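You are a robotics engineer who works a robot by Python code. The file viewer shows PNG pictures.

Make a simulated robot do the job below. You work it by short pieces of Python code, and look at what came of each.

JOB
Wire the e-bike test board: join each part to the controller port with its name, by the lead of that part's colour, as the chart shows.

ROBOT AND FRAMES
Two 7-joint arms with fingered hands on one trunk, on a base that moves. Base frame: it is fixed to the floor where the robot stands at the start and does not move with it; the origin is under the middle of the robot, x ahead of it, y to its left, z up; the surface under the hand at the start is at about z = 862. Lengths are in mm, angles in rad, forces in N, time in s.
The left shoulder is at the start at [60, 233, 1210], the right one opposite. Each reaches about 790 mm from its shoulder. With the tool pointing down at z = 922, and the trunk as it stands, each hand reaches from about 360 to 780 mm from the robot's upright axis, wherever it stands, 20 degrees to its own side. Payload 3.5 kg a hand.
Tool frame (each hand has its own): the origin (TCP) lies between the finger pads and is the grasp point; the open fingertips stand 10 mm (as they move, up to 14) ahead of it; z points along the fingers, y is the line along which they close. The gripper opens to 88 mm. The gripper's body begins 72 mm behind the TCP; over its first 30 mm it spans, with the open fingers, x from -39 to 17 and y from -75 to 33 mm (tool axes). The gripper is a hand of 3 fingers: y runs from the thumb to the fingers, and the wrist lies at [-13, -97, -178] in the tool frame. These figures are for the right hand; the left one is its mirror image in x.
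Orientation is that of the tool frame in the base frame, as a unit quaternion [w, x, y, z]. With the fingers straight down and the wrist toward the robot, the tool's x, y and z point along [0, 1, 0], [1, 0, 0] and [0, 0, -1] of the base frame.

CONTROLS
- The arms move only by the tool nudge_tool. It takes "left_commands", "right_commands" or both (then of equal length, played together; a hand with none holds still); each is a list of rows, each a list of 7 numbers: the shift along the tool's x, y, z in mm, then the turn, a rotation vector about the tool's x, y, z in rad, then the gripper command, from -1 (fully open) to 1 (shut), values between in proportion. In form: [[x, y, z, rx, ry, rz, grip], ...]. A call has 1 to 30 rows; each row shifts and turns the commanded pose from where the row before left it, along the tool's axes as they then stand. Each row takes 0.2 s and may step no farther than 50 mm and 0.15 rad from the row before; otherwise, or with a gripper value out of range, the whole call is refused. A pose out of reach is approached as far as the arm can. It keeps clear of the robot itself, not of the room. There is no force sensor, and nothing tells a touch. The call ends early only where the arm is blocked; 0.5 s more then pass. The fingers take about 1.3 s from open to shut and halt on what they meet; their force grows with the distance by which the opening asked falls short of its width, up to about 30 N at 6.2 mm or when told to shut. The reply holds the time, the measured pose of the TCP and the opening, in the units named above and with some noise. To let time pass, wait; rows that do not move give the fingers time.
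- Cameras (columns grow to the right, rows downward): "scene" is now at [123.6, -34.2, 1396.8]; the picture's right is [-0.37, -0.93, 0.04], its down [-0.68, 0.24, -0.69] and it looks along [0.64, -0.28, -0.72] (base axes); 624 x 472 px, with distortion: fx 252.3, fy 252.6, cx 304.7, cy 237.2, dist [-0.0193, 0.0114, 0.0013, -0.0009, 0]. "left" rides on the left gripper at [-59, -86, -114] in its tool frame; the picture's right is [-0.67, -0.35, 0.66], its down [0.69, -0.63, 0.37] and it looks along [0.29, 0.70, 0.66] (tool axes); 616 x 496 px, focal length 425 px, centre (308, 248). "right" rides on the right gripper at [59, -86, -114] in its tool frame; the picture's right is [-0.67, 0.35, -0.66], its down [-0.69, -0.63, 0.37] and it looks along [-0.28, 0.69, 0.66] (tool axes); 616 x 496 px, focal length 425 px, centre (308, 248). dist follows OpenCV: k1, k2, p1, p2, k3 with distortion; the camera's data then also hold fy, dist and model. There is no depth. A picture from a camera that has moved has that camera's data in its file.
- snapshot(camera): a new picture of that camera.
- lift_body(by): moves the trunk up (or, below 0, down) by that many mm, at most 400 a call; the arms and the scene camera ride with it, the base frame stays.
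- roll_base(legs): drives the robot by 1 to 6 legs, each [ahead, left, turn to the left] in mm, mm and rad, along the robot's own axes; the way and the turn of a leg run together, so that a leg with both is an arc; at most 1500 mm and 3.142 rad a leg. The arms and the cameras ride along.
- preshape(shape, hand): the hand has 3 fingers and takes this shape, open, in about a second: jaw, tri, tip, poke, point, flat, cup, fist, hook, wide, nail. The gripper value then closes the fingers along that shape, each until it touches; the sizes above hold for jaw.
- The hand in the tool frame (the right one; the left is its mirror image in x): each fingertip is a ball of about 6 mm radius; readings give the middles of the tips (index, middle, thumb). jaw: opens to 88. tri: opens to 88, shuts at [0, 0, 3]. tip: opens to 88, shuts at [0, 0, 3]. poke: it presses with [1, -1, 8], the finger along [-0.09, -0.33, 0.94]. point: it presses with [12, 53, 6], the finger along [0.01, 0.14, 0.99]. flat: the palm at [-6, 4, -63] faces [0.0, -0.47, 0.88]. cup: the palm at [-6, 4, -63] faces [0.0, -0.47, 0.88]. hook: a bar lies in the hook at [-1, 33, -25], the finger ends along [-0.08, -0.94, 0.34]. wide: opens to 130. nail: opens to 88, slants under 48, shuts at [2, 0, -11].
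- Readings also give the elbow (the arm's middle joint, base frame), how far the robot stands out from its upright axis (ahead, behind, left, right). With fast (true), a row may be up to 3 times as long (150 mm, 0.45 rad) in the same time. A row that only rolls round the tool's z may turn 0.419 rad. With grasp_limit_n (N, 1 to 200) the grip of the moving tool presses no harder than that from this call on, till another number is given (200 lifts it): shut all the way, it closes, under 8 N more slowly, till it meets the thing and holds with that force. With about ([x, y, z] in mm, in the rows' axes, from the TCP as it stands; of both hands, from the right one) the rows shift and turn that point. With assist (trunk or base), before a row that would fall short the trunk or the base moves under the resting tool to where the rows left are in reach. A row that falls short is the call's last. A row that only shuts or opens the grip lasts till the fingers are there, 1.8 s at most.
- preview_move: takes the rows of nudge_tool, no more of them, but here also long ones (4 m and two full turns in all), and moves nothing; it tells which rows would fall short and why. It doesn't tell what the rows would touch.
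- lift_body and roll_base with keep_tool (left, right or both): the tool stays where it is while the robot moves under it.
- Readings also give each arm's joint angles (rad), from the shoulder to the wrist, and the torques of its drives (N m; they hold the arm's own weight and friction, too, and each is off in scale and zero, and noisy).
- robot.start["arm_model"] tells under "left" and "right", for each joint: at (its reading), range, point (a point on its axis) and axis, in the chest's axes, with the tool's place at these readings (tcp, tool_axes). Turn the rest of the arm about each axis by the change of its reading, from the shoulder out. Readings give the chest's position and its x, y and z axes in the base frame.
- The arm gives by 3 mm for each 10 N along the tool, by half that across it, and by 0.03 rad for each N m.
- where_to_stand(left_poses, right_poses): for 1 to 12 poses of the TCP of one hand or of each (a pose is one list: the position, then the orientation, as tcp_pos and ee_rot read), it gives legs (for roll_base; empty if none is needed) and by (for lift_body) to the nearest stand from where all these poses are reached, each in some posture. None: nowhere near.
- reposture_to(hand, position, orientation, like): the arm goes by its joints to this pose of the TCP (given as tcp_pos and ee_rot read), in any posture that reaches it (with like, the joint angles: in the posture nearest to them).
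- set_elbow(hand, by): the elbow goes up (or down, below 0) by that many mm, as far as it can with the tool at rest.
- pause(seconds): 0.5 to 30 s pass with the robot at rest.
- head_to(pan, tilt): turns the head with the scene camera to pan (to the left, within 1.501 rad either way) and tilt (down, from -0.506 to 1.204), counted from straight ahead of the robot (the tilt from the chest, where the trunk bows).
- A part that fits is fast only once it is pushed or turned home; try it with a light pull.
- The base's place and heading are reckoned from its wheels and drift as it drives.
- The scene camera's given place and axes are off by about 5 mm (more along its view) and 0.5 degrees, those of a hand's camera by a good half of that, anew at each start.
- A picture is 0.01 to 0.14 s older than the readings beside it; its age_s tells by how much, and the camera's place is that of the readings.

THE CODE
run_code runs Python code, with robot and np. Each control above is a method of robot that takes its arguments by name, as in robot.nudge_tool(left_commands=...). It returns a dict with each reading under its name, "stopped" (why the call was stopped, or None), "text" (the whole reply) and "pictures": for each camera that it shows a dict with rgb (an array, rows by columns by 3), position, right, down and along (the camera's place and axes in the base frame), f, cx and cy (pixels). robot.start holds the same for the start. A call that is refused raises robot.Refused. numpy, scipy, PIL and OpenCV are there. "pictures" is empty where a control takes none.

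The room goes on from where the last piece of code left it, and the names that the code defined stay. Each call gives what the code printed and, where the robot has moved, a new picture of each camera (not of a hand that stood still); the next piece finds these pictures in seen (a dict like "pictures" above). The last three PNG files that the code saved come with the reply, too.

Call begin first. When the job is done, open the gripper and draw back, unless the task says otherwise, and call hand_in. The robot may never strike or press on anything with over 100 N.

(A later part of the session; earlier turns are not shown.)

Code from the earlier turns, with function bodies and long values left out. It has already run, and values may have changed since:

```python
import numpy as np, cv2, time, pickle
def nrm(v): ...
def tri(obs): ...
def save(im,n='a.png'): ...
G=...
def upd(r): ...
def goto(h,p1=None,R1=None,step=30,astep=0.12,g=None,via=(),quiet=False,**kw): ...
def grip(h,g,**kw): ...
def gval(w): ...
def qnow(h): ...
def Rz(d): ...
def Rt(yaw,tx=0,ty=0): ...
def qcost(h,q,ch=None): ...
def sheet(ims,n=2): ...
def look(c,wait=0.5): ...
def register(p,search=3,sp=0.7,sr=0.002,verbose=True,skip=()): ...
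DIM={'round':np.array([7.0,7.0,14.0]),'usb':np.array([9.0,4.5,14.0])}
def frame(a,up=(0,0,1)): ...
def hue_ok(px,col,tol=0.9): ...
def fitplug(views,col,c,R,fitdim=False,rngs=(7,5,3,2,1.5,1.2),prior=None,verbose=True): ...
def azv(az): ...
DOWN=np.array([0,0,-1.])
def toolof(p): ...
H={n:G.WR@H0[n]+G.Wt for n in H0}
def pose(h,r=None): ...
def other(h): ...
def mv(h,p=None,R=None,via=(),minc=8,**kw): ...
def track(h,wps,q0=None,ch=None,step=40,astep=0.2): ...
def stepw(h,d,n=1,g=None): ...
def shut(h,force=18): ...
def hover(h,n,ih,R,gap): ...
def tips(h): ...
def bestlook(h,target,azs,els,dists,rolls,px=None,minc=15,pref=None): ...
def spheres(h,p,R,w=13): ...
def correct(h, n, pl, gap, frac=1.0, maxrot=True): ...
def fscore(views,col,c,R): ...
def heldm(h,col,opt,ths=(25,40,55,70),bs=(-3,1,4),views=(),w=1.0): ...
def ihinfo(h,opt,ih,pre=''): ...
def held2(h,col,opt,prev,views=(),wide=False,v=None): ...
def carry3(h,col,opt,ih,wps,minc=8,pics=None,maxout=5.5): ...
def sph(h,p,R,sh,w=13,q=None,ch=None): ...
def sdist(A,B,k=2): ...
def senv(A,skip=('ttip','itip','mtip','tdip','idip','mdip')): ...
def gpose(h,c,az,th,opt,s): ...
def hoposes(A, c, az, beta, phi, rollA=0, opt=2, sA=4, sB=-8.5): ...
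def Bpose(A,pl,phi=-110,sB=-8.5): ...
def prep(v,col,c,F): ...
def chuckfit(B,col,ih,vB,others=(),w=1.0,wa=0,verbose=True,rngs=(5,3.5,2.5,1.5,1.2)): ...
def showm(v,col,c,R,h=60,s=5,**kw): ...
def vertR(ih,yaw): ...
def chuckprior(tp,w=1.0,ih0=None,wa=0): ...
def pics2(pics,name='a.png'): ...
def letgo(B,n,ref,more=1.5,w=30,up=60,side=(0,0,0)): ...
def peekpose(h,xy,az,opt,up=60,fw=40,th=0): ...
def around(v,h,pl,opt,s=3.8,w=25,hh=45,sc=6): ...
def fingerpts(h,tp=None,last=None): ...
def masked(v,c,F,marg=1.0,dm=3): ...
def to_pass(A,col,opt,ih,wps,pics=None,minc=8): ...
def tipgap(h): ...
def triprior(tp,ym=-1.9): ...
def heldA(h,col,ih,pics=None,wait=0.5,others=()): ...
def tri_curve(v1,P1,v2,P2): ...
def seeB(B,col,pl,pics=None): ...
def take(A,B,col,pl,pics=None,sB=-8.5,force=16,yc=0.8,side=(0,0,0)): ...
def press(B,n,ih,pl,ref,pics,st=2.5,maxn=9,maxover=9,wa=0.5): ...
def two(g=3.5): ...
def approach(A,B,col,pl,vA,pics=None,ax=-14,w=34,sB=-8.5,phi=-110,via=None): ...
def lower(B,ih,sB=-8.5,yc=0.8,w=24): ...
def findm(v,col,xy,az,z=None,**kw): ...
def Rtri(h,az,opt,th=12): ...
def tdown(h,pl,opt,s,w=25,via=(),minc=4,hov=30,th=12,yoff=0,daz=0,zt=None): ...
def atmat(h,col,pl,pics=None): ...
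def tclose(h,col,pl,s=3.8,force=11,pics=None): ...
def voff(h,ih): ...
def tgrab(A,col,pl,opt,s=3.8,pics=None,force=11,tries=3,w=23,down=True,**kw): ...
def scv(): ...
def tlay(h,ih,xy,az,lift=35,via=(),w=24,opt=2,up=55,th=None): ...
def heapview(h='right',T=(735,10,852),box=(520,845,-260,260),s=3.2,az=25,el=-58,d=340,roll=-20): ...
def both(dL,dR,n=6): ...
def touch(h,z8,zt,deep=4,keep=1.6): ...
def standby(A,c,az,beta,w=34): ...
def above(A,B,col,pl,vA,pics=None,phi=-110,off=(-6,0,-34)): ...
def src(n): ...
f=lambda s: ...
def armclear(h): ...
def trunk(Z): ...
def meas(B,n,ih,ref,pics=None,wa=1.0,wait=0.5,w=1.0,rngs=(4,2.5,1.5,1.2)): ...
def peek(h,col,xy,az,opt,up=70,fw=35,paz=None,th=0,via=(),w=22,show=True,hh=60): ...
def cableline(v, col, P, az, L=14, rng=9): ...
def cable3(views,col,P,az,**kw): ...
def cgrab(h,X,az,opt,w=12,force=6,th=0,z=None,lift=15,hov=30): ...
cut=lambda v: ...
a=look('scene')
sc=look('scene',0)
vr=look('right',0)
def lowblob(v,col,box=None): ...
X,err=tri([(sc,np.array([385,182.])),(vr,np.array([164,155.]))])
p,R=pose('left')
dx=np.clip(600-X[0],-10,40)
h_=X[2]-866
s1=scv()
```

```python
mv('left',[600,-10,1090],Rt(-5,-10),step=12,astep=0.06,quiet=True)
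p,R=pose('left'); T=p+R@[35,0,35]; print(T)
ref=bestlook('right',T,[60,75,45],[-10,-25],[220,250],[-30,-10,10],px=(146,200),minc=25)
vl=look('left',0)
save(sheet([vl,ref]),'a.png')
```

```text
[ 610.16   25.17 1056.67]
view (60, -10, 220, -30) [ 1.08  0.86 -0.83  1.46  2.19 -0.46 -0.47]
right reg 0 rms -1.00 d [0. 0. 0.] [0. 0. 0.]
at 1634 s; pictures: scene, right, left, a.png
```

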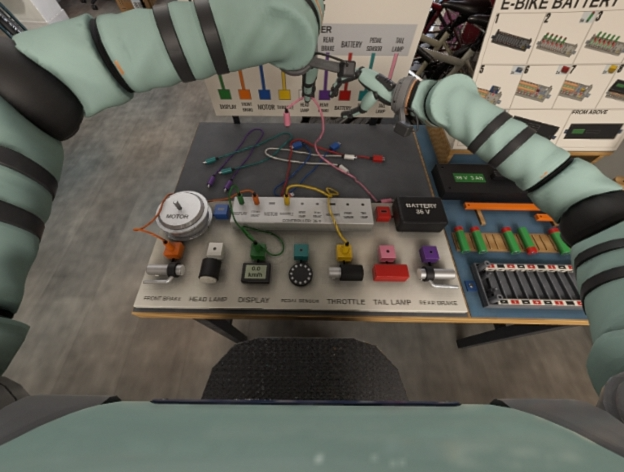

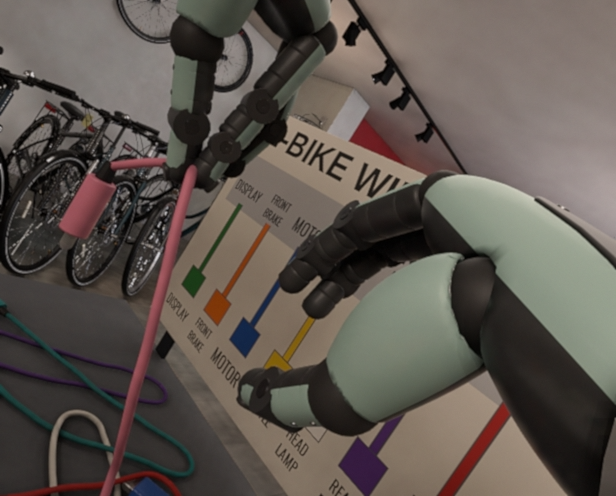

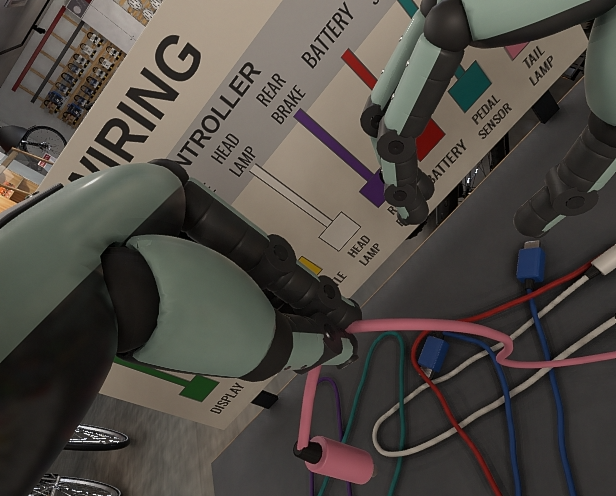

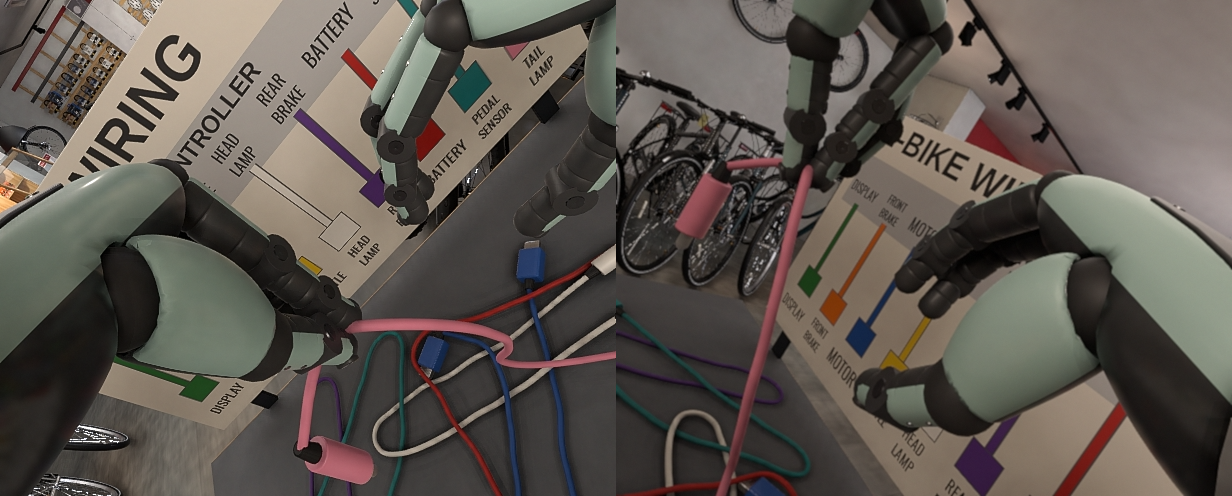

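```python
col='pink'
J,e1=tri([(vl,np.array([301,452.])),(ref,np.array([108,164.]))]); F_,e2=tri([(vl,np.array([362,468.])),(ref,np.array([75,228.]))]); print(J,e1,F_,e2)
a=nrm(F_-J); c0=J+a*24; R0=frame(a,(1,0,0))
V=[prep(x,col,c0,[]) for x in(vl,ref)]
pl=fitplug(V,col,c0,R0,rngs=(8,5,3,2,1.5))
p,R=toolof(vl); J=pl[0]-pl[1][:,2]*24; print('joint in A',R.T@(J-p),'axis in A',R.T@pl[1][:,2],'DIM',DIM)
save(sheet([showm(x,col,*pl,h=60,s=4) for x in V]),'a.png')
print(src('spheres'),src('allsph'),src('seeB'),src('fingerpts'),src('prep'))
```

```text
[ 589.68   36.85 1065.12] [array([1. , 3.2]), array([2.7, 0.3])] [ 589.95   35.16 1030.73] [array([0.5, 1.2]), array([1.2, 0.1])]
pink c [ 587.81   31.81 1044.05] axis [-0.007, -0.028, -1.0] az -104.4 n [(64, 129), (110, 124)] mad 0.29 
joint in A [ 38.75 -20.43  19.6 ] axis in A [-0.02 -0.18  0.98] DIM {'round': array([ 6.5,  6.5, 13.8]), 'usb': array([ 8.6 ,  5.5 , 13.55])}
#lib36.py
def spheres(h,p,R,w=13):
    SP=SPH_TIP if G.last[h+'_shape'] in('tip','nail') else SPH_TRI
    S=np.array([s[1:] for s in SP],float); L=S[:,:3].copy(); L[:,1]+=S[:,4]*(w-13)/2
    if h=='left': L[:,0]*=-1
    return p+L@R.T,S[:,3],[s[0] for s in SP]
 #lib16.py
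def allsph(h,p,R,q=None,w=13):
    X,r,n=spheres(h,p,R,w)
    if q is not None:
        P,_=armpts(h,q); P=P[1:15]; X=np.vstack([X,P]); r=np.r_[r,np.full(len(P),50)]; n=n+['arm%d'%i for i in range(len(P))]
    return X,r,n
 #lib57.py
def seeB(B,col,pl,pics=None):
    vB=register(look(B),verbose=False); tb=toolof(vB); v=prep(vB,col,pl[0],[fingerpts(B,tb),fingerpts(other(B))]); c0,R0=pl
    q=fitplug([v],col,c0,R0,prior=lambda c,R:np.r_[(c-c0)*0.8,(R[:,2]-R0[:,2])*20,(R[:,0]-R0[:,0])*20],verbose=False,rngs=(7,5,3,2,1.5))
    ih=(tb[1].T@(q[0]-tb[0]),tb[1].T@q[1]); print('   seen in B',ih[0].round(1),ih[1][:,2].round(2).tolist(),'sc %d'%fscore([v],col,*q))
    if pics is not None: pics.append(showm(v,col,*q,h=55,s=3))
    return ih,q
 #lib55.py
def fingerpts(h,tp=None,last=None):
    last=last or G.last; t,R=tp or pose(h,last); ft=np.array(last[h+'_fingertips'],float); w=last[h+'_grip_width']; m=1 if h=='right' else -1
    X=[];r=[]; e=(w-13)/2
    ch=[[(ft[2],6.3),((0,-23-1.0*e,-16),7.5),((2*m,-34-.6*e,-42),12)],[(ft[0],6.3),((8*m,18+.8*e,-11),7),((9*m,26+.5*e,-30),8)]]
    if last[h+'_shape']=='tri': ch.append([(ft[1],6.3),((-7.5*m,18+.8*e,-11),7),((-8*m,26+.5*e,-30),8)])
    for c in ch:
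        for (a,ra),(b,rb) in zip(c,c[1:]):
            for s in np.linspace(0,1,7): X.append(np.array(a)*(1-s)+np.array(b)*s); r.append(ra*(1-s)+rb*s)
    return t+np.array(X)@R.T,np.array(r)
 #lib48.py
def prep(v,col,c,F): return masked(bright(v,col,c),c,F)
at 1634 s; pictures: a.png
```

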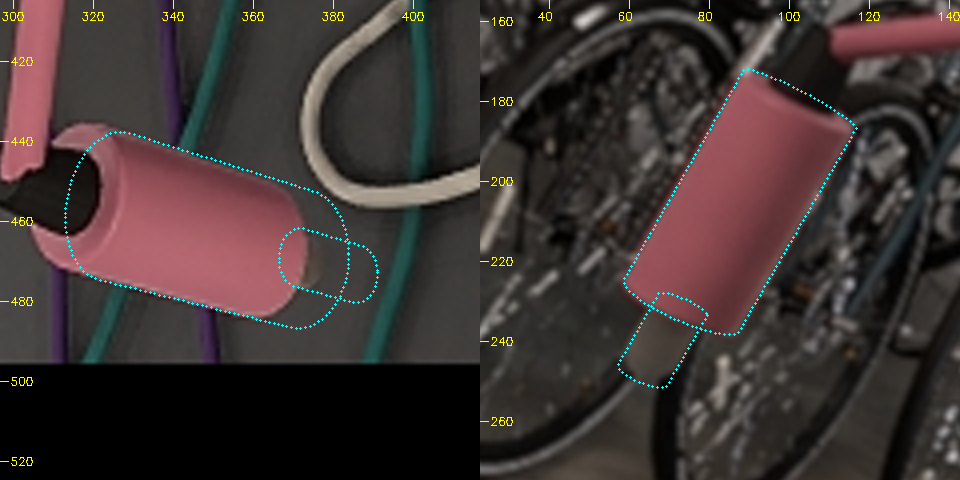

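```python
code='''
def handclear(A,pA,RA,B,pB,RB,wA=0,wB=28):
    X,r,n=spheres(A,pA,RA,wA); Y,r2,n2=spheres(B,pB,RB,wB); D=np.linalg.norm(X[:,None]-Y[None],axis=2)-r[:,None]-r2[None]; i,j=np.unravel_index(D.argmin(),D.shape); return D[i,j],n[i],n2[j]
def Rdir(al,be,roll):
    z=np.cos(np.radians(be))*azv(al)+np.sin(np.radians(be))*DOWN; y=np.sin(np.radians(be))*azv(al)-np.cos(np.radians(be))*DOWN
    return np.c_[np.cross(y,z),y,z]@Rz(roll)
def dangle_search(A,JA,J,als,bes,rolls,yaws,top=25):
    B=other(A); out=[]; J=np.array(J,float)
    for al in als:
      for be in bes:
        for ro in rolls:
            RA=Rdir(al,be,ro); s=RA@JA; pA=J-s; t=None
            for yaw in yaws:
                RB=Rt(yaw); pB=J-[0,0,12.7]; c=min(handclear(A,pA,RA,B,pB+[0,0,d],RB) for d in(0,20,40)); u=RB.T@nrm(np.r_[-s[:2],0])
                if c[0]<5 or abs(u[1])>0.6: continue
                if t is None: t=track(A,[(pA,RA)]) or 0
                if not t: break
                out.append((round(qcost(A,t[-1]),2),round(c[0],1),al,be,ro,yaw,c[1:],u[:2].round(2).tolist(),s.round().tolist()))
    out.sort(key=lambda o:o[0]*10-min(o[1],20))
    for o in out[:top]: print(o)
    return out
'''
open('lib72.py','w').write(code); exec(code)
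print(Rdir(-5,90,0).round(2),Rt(-5).round(2))
JA=np.array([39,-20,20.])
o=dangle_search('left',JA,[560,-60,990],[-110,-90,-70,-50],[0,20,40],[-60,-40,-20,0,20],[35,50,65,80])
```

```text
[[ 0.09  1.    0.  ]
 [ 1.   -0.09 -0.  ]
 [ 0.    0.   -1.  ]] [[ 0.09  1.    0.  ]
 [ 1.   -0.09  0.  ]
 [ 0.    0.   -1.  ]]
(0.0, np.float64(18.4), -90, 40, 20, 65, ('mdip', 'thenar'), [0.99, -0.17], [43.0, -12.0, -17.0])
(0.0, np.float64(18.4), -90, 40, 20, 80, ('tdip', 'ipip'), [1.0, 0.09], [43.0, -12.0, -17.0])
(0.0, np.float64(16.3), -70, 40, 20, 80, ('mdip', 'thenar'), [0.97, -0.26], [45.0, 4.0, -17.0])
(0.0, np.float64(12.1), -90, 40, 20, 50, ('mdip', 'thenar'), [0.91, -0.42], [43.0, -12.0, -17.0])
(np.float64(0.9), np.float64(20.9), -70, 20, 20, 65, ('mtip', 'thenar'), [0.92, -0.4], [47.0, -1.0, -12.0])
(np.float64(0.9), np.float64(25.8), -70, 20, 20, 80, ('mtip', 'thenar'), [0.99, -0.15], [47.0, -1.0, -12.0])
(0.0, np.float64(10.0), -70, 40, 20, 65, ('mdip', 'thenar'), [0.87, -0.5], [45.0, 4.0, -17.0])
(0.0, np.float64(9.3), -90, 40, 0, 80, ('mpip', 'palm'), [0.99, -0.11], [39.0, -2.0, -28.0])
(0.0, np.float64(8.0), -50, 40, 20, 80, ('mdip', 'thenar'), [0.82, -0.57], [41.0, 19.0, -17.0])
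(np.float64(0.74), np.float64(14.8), -90, 20, 0, 65, ('mtip', 'thenar'), [0.99, -0.14], [39.0, -12.0, -26.0])
(np.float64(1.26), np.float64(22.5), -90, 20, 20, 50, ('mtip', 'thenar'), [0.95, -0.32], [43.0, -17.0, -12.0])
(np.float64(1.26), np.float64(27.5), -90, 20, 20, 65, ('mtip', 'thenar'), [1.0, -0.07], [43.0, -17.0, -12.0])
(np.float64(1.26), np.float64(21.6), -90, 20, 20, 80, ('tdip', 'idip'), [0.98, 0.2], [43.0, -17.0, -12.0])
(np.float64(1.26), np.float64(16.5), -90, 20, 20, 35, ('mtip', 'tmcp'), [0.83, -0.56], [43.0, -17.0, -12.0])
(np.float64(0.74), np.float64(9.4), -90, 20, 0, 50, ('mtip', 'thenar'), [0.92, -0.39], [39.0, -12.0, -26.0])
(np.float64(0.74), np.float64(9.2), -90, 20, 0, 80, ('mpip', 'imcp'), [0.99, 0.12], [39.0, -12.0, -26.0])
(np.float64(1.17), np.float64(12.9), -70, 20, 0, 80, ('mtip', 'thenar'), [0.97, -0.22], [41.0, 2.0, -26.0])
(np.float64(2.24), np.float64(20.7), -70, 0, 20, 50, ('mtip', 'tmcp'), [0.82, -0.58], [48.0, -4.0, -5.0])
(np.float64(2.24), np.float64(27.9), -70, 0, 20, 65, ('mtip', 'thenar'), [0.94, -0.35], [48.0, -4.0, -5.0])
(np.float64(2.24), np.float64(30.1), -70, 0, 20, 80, ('tdip', 'idip'), [1.0, -0.09], [48.0, -4.0, -5.0])
(np.float64(1.17), np.float64(7.7), -70, 20, 0, 65, ('mtip', 'thenar'), [0.88, -0.47], [41.0, 2.0, -26.0])
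(np.float64(1.75), np.float64(13.2), -90, 0, -20, 50, ('mtip', 'thenar'), [0.99, -0.11], [30.0, -20.0, -32.0])
(np.float64(2.57), np.float64(21.2), -90, 0, 0, 65, ('mdip', 'ipip'), [1.0, 0.04], [39.0, -20.0, -20.0])
(np.float64(2.6), np.float64(22.8), -70, 0, 0, 80, ('mtip', 'thenar'), [1.0, -0.05], [43.0, -5.0, -20.0])
(np.float64(2.57), np.float64(19.3), -90, 0, 0, 50, ('mtip', 'thenar'), [0.97, -0.22], [39.0, -20.0, -20.0])
at 1634 s; pictures: none, as the robot has not moved
```

```python
A='left';B='right'
J=np.array([600,-50,1075.]); RA=Rdir(-85,35,22); RB=Rt(62)
grip(B,gval(32))
mv(B,J+[15,-110,50],RB,quiet=True)
mv(A,J-RA@JA,RA,step=12,astep=0.07,quiet=True); print(qnow(A),tips(A))
mv(B,J+[8,-25,35],RB,step=15,quiet=True); print(qnow(B))
vB=register(look(B,1.5),verbose=False); vA=register(look(A,0),verbose=False)
c0=J-[0,0,24]; R0=frame(DOWN,(1,0,0))
save(sheet([showm(prep(x,col,c0,[]),col,c0,R0,h=90,s=3) for x in(vA,vB)]),'a.png')
```

```text
[ 1.74  0.65 -1.94  1.07  0.31  1.35  0.38] w 0.0 i [-7.3 -0.3  2.5] m [6.7 3.  3.9] t [-0.2 -6.2  4.2]
[ 1.67  0.77 -1.2   1.17  2.23 -1.29 -0.01]
at 1646 s; pictures: scene, right, left, a.png
```

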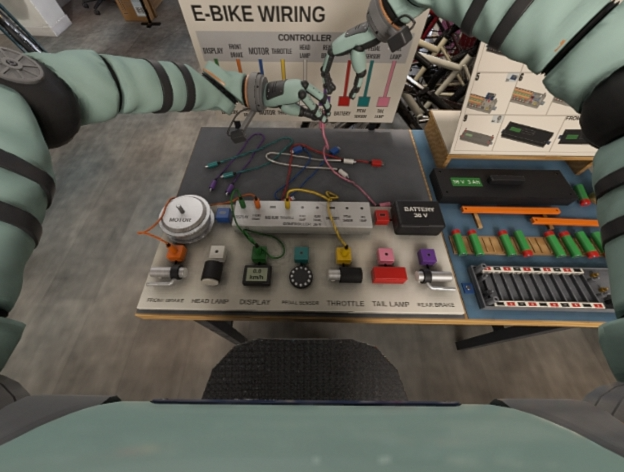

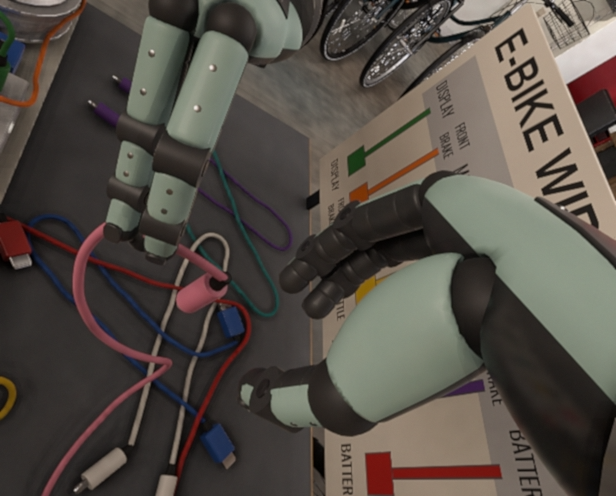

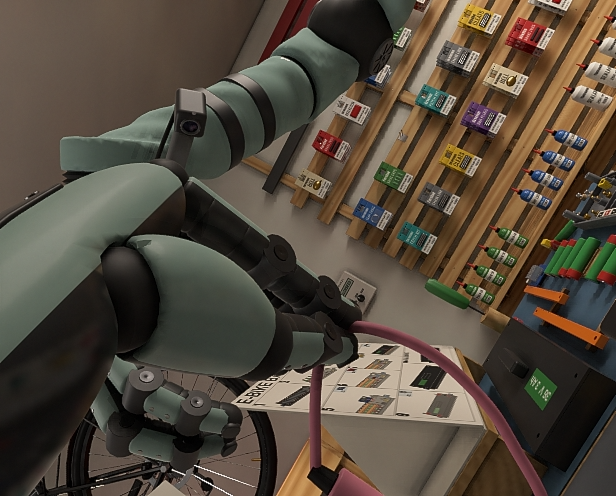

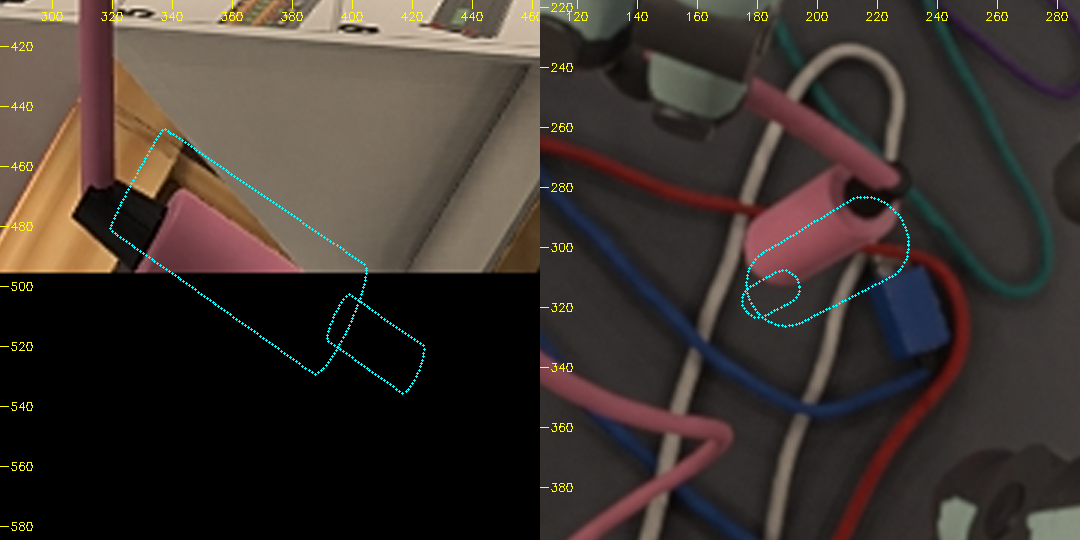

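```python
code='''
def hangfit(A,B,col,c0,R0=None,wait=1.0,pics=None,rngs=(8,5,3,2,1.5),wp=0.05,views=None):
    vB=register(look(B,wait),verbose=False); vA=register(look(A,0),verbose=False); tb=toolof(vB); F=[fingerpts(B,tb),fingerpts(A,toolof(vA))]
    R0=frame(DOWN,(1,0,0)) if R0 is None else R0; V=[prep(x,col,c0,F) for x in(vB,vA)]
    q=fitplug(V,col,c0,R0,prior=lambda c,R:np.r_[(c-c0)*wp,(R[:,2]-DOWN)*6],verbose=False,rngs=rngs); ih=(tb[1].T@(q[0]-tb[0]),tb[1].T@q[1])
    print('   at',q[0].round(1),q[1][:,2].round(2).tolist(),'in B',ih[0].round(1),ih[1][:,2].round(2).tolist(),'sc',[round(fscore([x],col,*q)) for x in V])
    if pics is not None: pics+=[showm(x,col,*q,h=55,s=3) for x in V]
    G.V=V
    return ih,q
'''
open('lib73.py','w').write(code); exec(code)
pics=[]
J,e1=tri([(vA,np.array([311,472.])),(vB,np.array([224,279.]))]); print(J,e1)
ihB,pl=hangfit(A,B,col,J-[0,0,23],pics=pics,wait=0.5)
RB=Rt(62); pB=pl[0]+[0,0,8.5]-RB@[0,0.8,2.8]
mv(B,pB+[0,0,22],RB,step=8,minc=5,quiet=True)
ihB,pl=hangfit(A,B,col,*pl,pics=pics)
pics2(pics)
```

```text
[ 601.    -41.79 1068.5 ] [array([ 2.2, -1. ]), array([ 1.8, -0.6])]
   at [ 600.9  -41.2 1045.8] [-0.0, -0.03, -1.0] in B [20.7 26.6 63. ] [-0.01, -0.02, 1.0] sc [55, 33]
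   at [ 600.9  -42.8 1045.4] [-0.06, -0.02, -1.0] in B [ 0.1 -0.5 32.2] [0.04, -0.04, 1.0] sc [74, 29]
at 1649 s; pictures: scene, right, a.png
```

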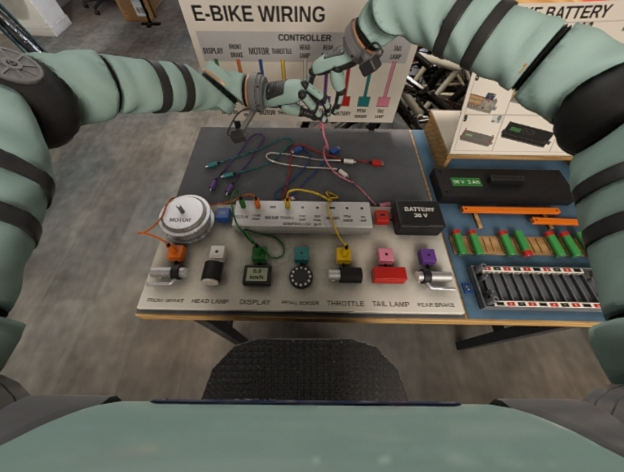

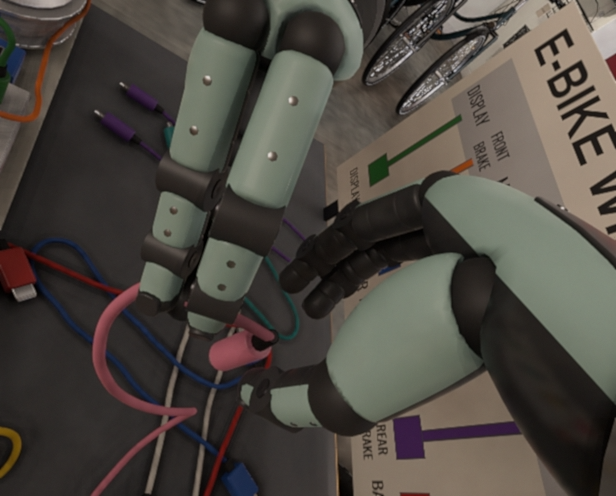

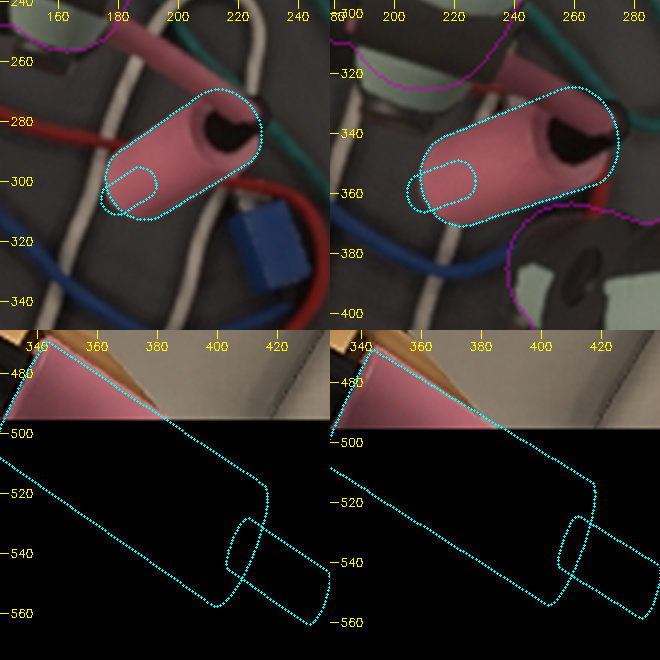

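```python
pics=[]
d=ihB[0]-[0,0.8,10.5]; stepw(B,pose(B)[1]@d,5); grip(B,gval(22))
ihB,pl=hangfit(A,B,col,*pl,pics=pics,wp=0.2,rngs=(6,4,2.5,1.5))
save(sheet(pics+[cv2.resize(G.V[1]['rgb'][330:496,200:366].astype(np.uint8),None,fx=2,fy=2)],3),'a.png')
```

```text
at [ 600.6  -40.2 1045.2] [0.07, 0.03, -1.0] in B [-0.8  0.8 13.1] [-0.05, 0.07, 1.0] sc [45, 14]
at 1652 s; pictures: scene, right, a.png
```

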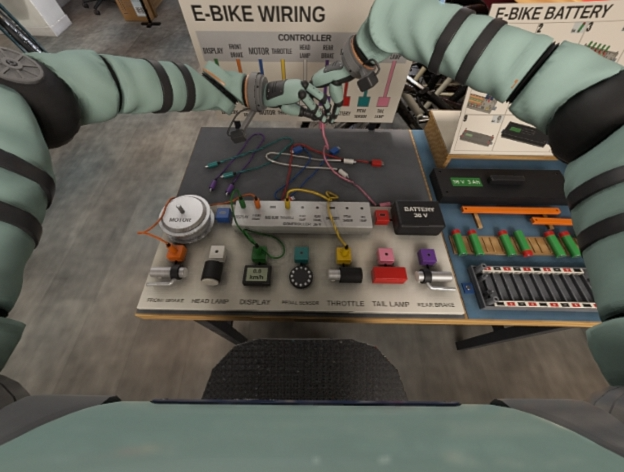

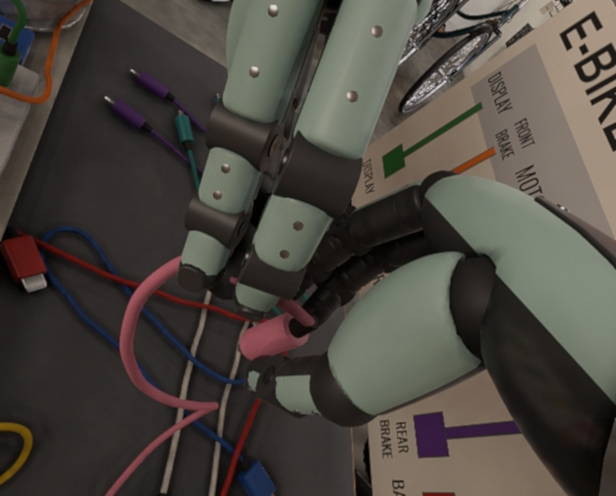

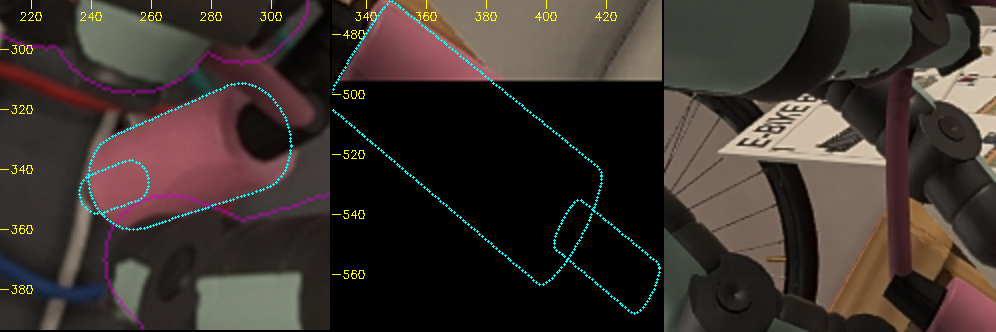

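```python
pics=[]
stepw(B,pose(B)[1]@[-0.4,0,2.0],2); shut(B,14); print(tips(B),tipgap(B))
ihB,pl=hangfit(A,B,col,*pl,pics=pics,wp=0.2,rngs=(6,4,2.5,1.5),wait=0.5)
save(sheet(pics,3),'a.png')
```

```text
width 3.8 [[7.8, 9.5, 4.0], [-6.8, 10.7, 3.0], [1.0, -8.1, 2.8]]
w 3.8 i [7.8 9.5 4. ] m [-6.8 10.7  3. ] t [ 1.  -8.1  2.8] (np.float64(18.2), np.float64(1.0))
   at [ 598.2  -41.2 1044.5] [-0.05, -0.06, -1.0] in B [ 0.6  0.6 11.9] [0.02, -0.07, 1.0] sc [40, 29]
at 1656 s; pictures: scene, right, a.png
```

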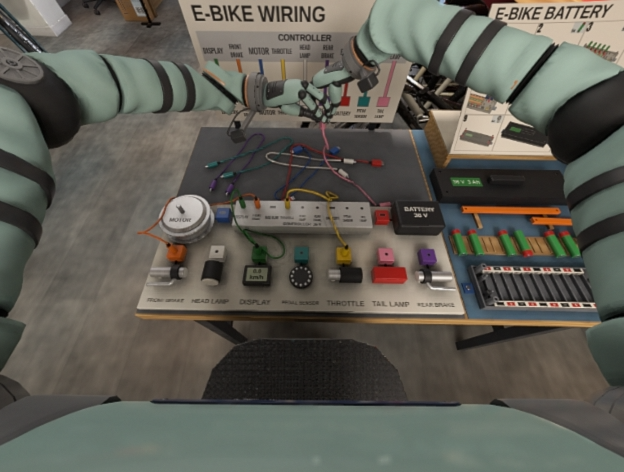

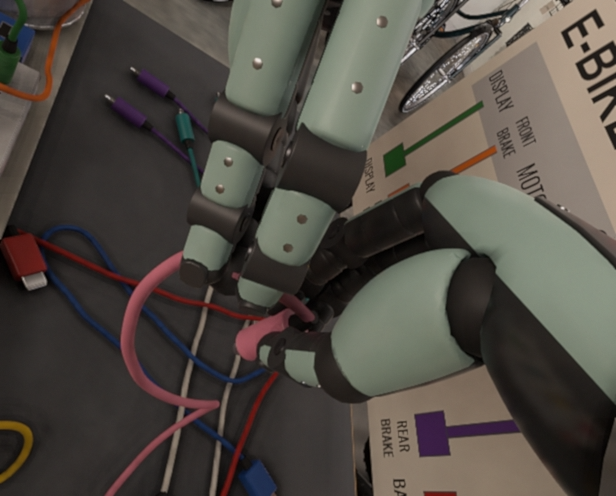

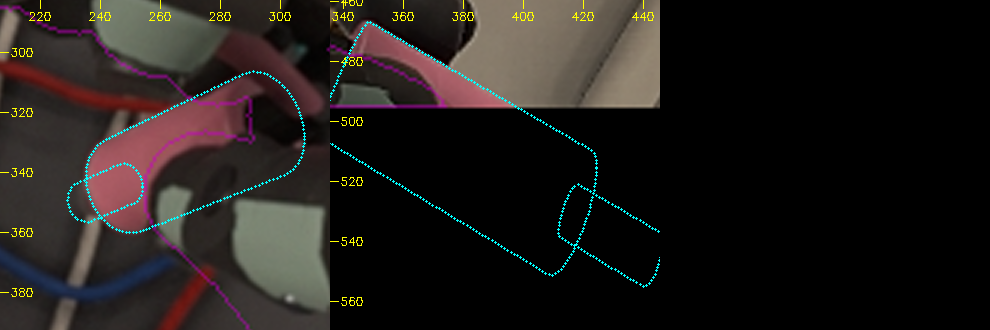

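```python
pics=[]
grip(A,gval(20)); pA,RA=pose(A); goto(A,pA-RA[:,2]*45+[-8,0,0],RA,step=10,quiet=True); print(tips(B))
mv(A,[520,120,1060],Rt(-50),quiet=True)
n='c_pink'; R=vertR(ihB,50)
mv(B,hover(B,n,ihB,R,75),R,via=[([560,-140,1040],R)],step=12,astep=0.07,quiet=True); print(tips(B),qnow(B))
save(scv(),'a.png')
```

```text
w 3.8 i [7.8 9.5 4. ] m [-6.8 10.7  3. ] t [ 0.  -8.3  3.2]
w 3.9 i [ 6.5 10.1  4. ] m [-7.6  9.8  4.2] t [ 1.  -7.7  2.4] [ 1.43  1.27 -1.34  2.05  1.58 -0.82  0.55]
at 1666 s; pictures: scene, right, left, a.png
```

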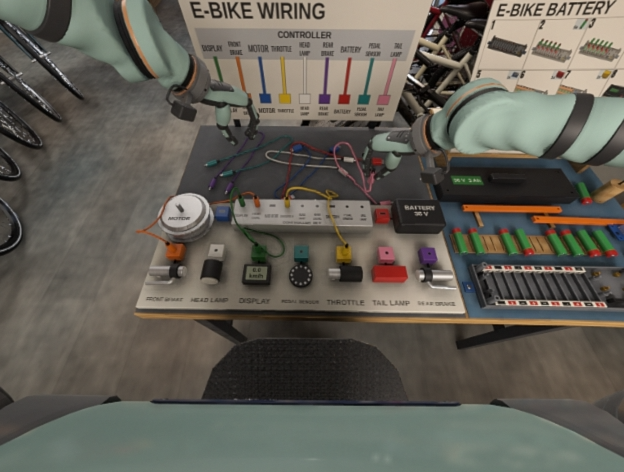

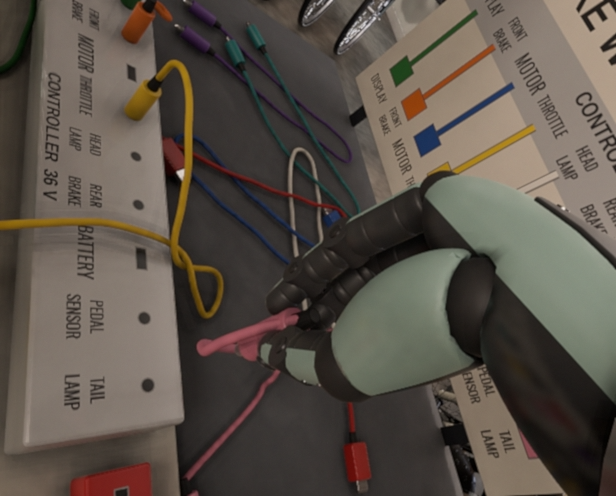

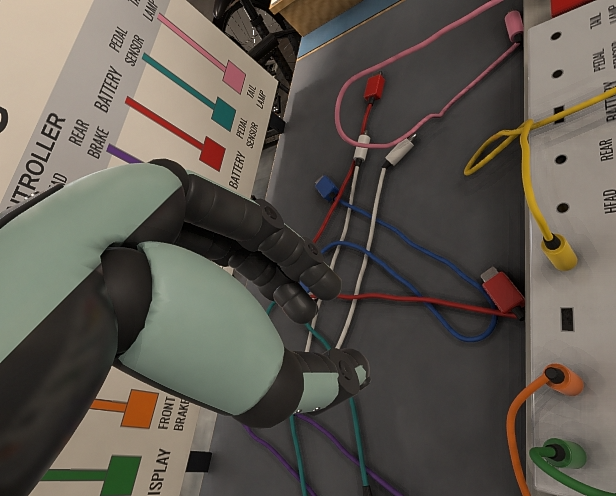

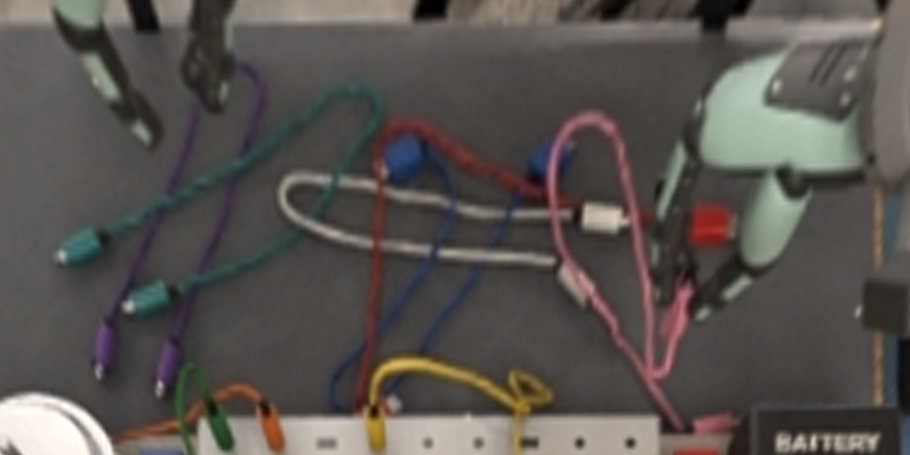

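```python
pics=[]
R=vertR(ihB,50); mv(B,hover(B,n,ihB,R,20),R,step=12,astep=0.06,minc=2,quiet=True)
ref=bestlook(A,H[n]+[0,0,8],[-95,-85,-75],[-32],[250,235],[40,25],minc=15)
ihB,pl,e=meas(B,n,ihB,ref,pics,wa=0.3)
pics2(pics)
```

```text
view (-95, -32, 250, 40) [ 1.67  0.55 -1.84  1.06 -0.2   0.9   1.28]
left reg 3 rms 0.10 d [-1.76  0.86  0.74] [-1.51 -0.08  1.09]
tip-hole [ 1.6  0.8 20.6] gap 29.1 lean [ 1.4 -0.4]  ih [-0.4  1.4 12.7] z 952.1 w 3.9
at 1671 s; pictures: scene, right, left, a.png
```

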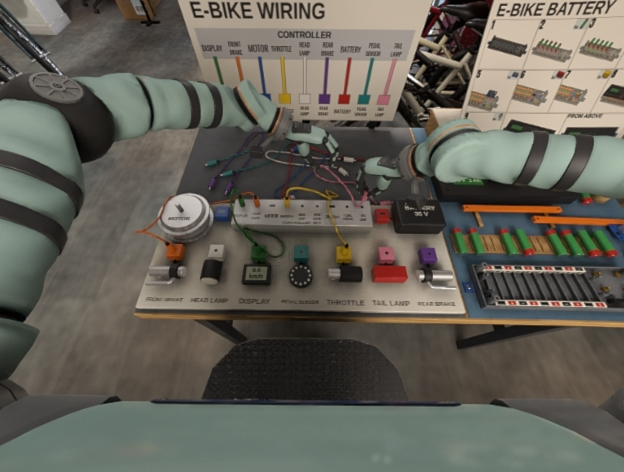

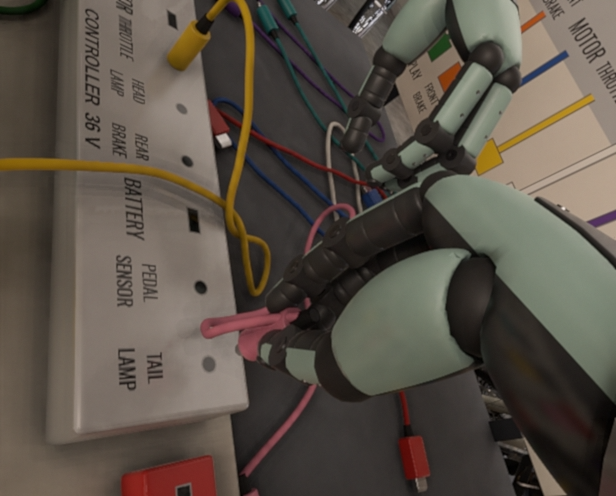

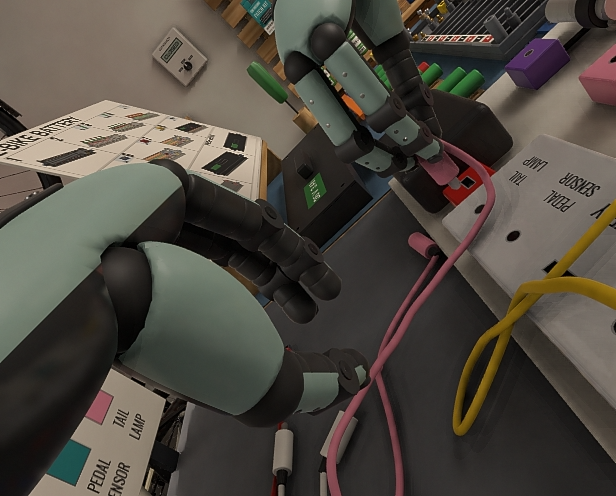

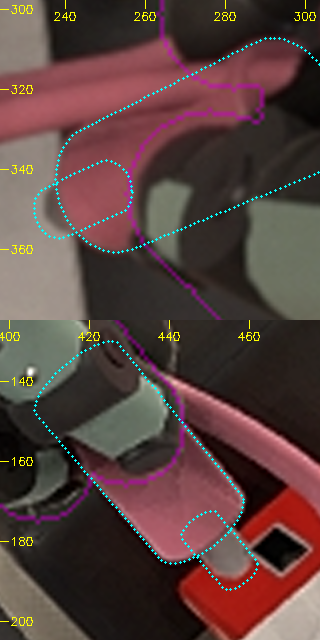

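```python
pics=[]
correct(B,n,pl,7,frac=0.6)
ihB,pl,e=meas(B,n,ihB,ref,pics,wa=0.3)
stepw(B,[-e[0],-e[1],2.2-e[2]],2)
ihB,pl,e=meas(B,n,ihB,ref,pics,wa=0.5)
pics2(pics)
```

```text
tip-hole [0.2 0.7 6.2] gap 14.7 lean [3.4 1.3]  ih [-0.1  1.2 12.8] z 936.4 w 3.8
tip-hole [-0.3  0.   2.9] gap 11.4 lean [3.4 0.9]  ih [ 0.1  0.8 12.2] z 933.8 w 3.8
at 1674 s; pictures: scene, right, a.png
```

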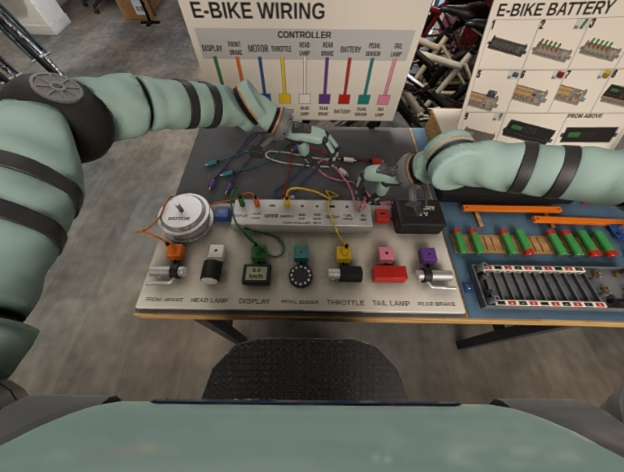

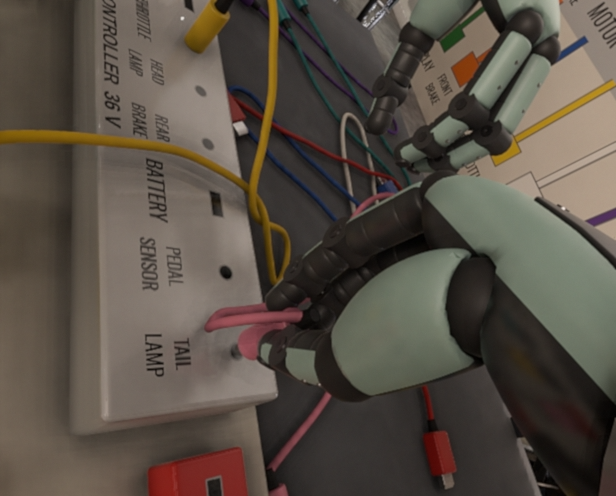

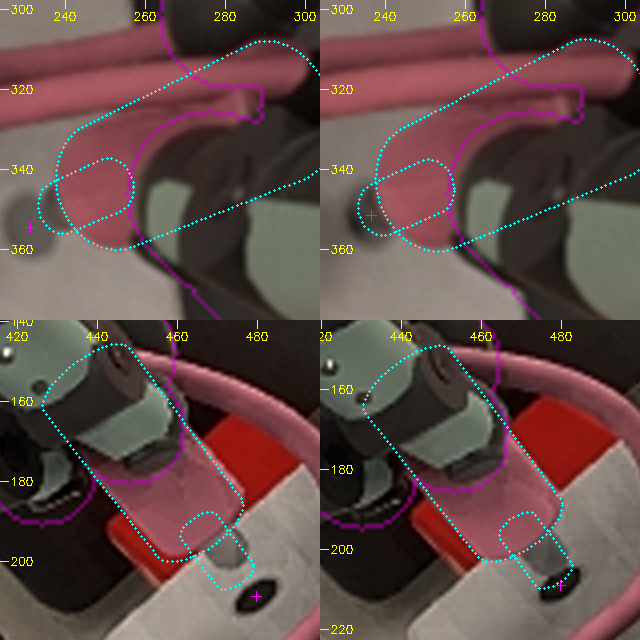

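```python
pics=[]
correct(B,n,pl,1.8,frac=0.5); ihB,pl,e=meas(B,n,ihB,ref,None,wa=0.5)
ihB,pl=press(B,n,ihB,pl,ref,pics,wa=0.5)
pics2(pics)
```

```text
tip-hole [-0.7 -0.2  1.9] gap 10.4 lean [0.9 0.2]  ih [ 0.   0.7 11.9] z 931.8 w 3.8
tip-hole [ 0.4 -0.1 -0.3] gap 8.2 lean [ 1.4 -0.3]  ih [-0.4  1.1 12.2] z 930.8 w 3.9
      over 1.5 lost 0.3
tip-hole [ 0.5  0.2 -1.8] gap 6.7 lean [0.5 0.7]  ih [-0.1  1.3 11.3] z 928.7 w 4.8
      over 1.9 lost 1.3
tip-hole [ 0.3  0.1 -2.4] gap 6.1 lean [ 0.9 -0.3]  ih [-0.4  1.5 11.6] z 926.7 w 4.9
      over 2.4 lost 3.2
tip-hole [ 0.3  0.4 -3.3] gap 5.2 lean [ 1.1 -1.9]  ih [-0.4  1.5 11.1] z 926.0 w 4.9
      over 4.2 lost 4.9
tip-hole [ 0.1  0.4 -4. ] gap 4.5 lean [-0.5 -1.1]  ih [-0.1  1.7 10.3] z 924.5 w 5.1
      over 5.2 lost 6.7
tip-hole [ 0.9  0.6 -5.3] gap 3.2 lean [ 0.2 -1.1]  ih [-0.1  1.9 10.6] z 923.8 w 4.9
      over 7.0 lost 7.8
tip-hole [ 0.1  0.1 -8.2] gap 0.3 lean [ 0.7 -1.6]  ih [-0.   2.  10.2] z 920.0 w 4.8
      over 5.7 lost 7.4
at 1684 s; pictures: scene, right, a.png
```

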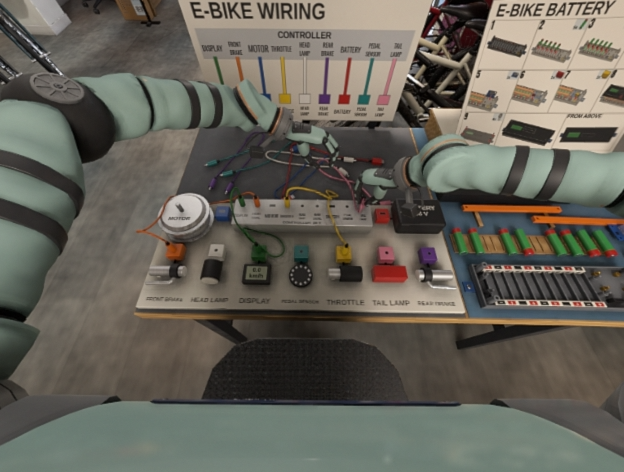

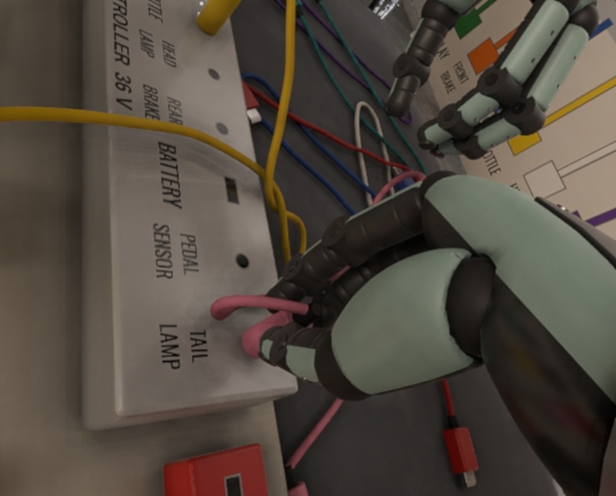

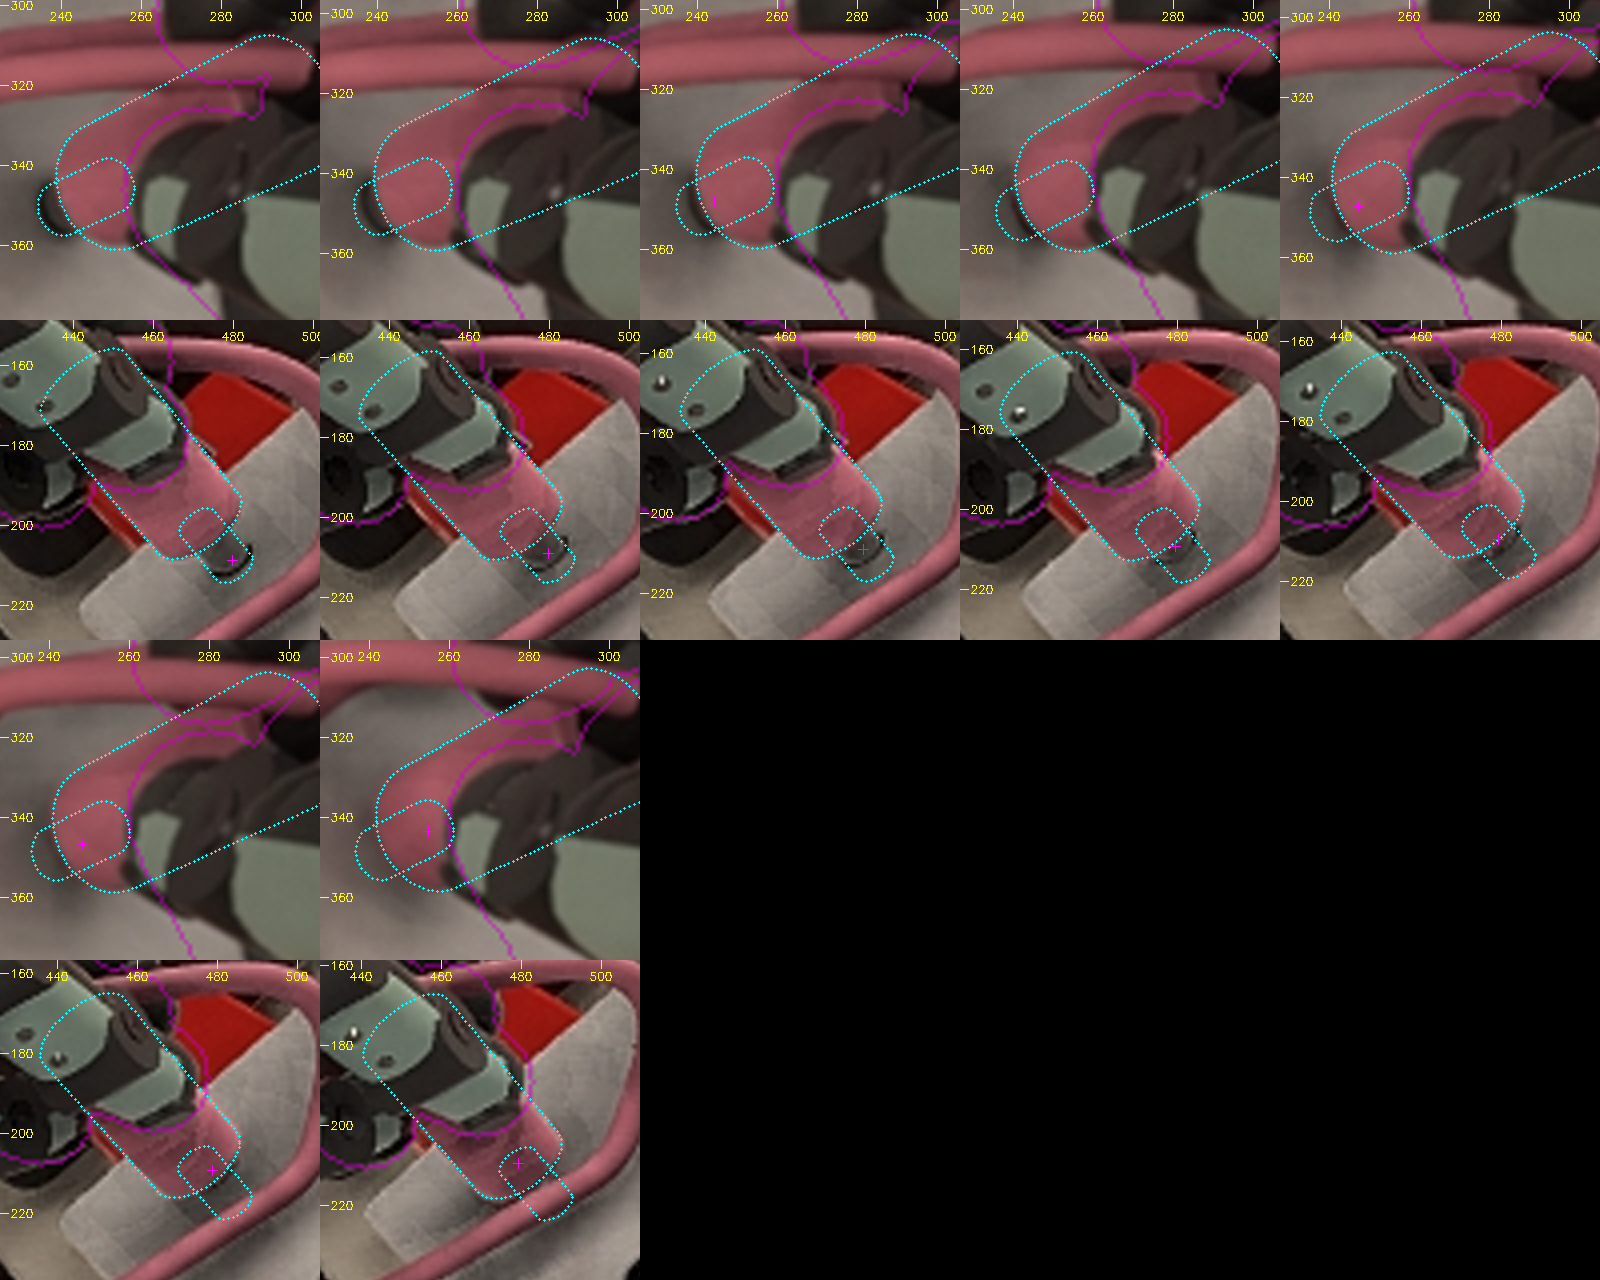

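```python
ims=letgo(B,n,ref,more=1.2,side=(-10,0,0),up=70)
save(sheet(ims,2),'a.png'); save(scv(),'b.png')
```

```text
pink c [ 479.98 -144.37  910.52] axis [0.002, 0.004, -1.0] az 62.8 n [(97, 120), (34, 99)] mad 0.26 
c_pink seat gap 0.08
at 1690 s; pictures: scene, right, a.png, b.png
```

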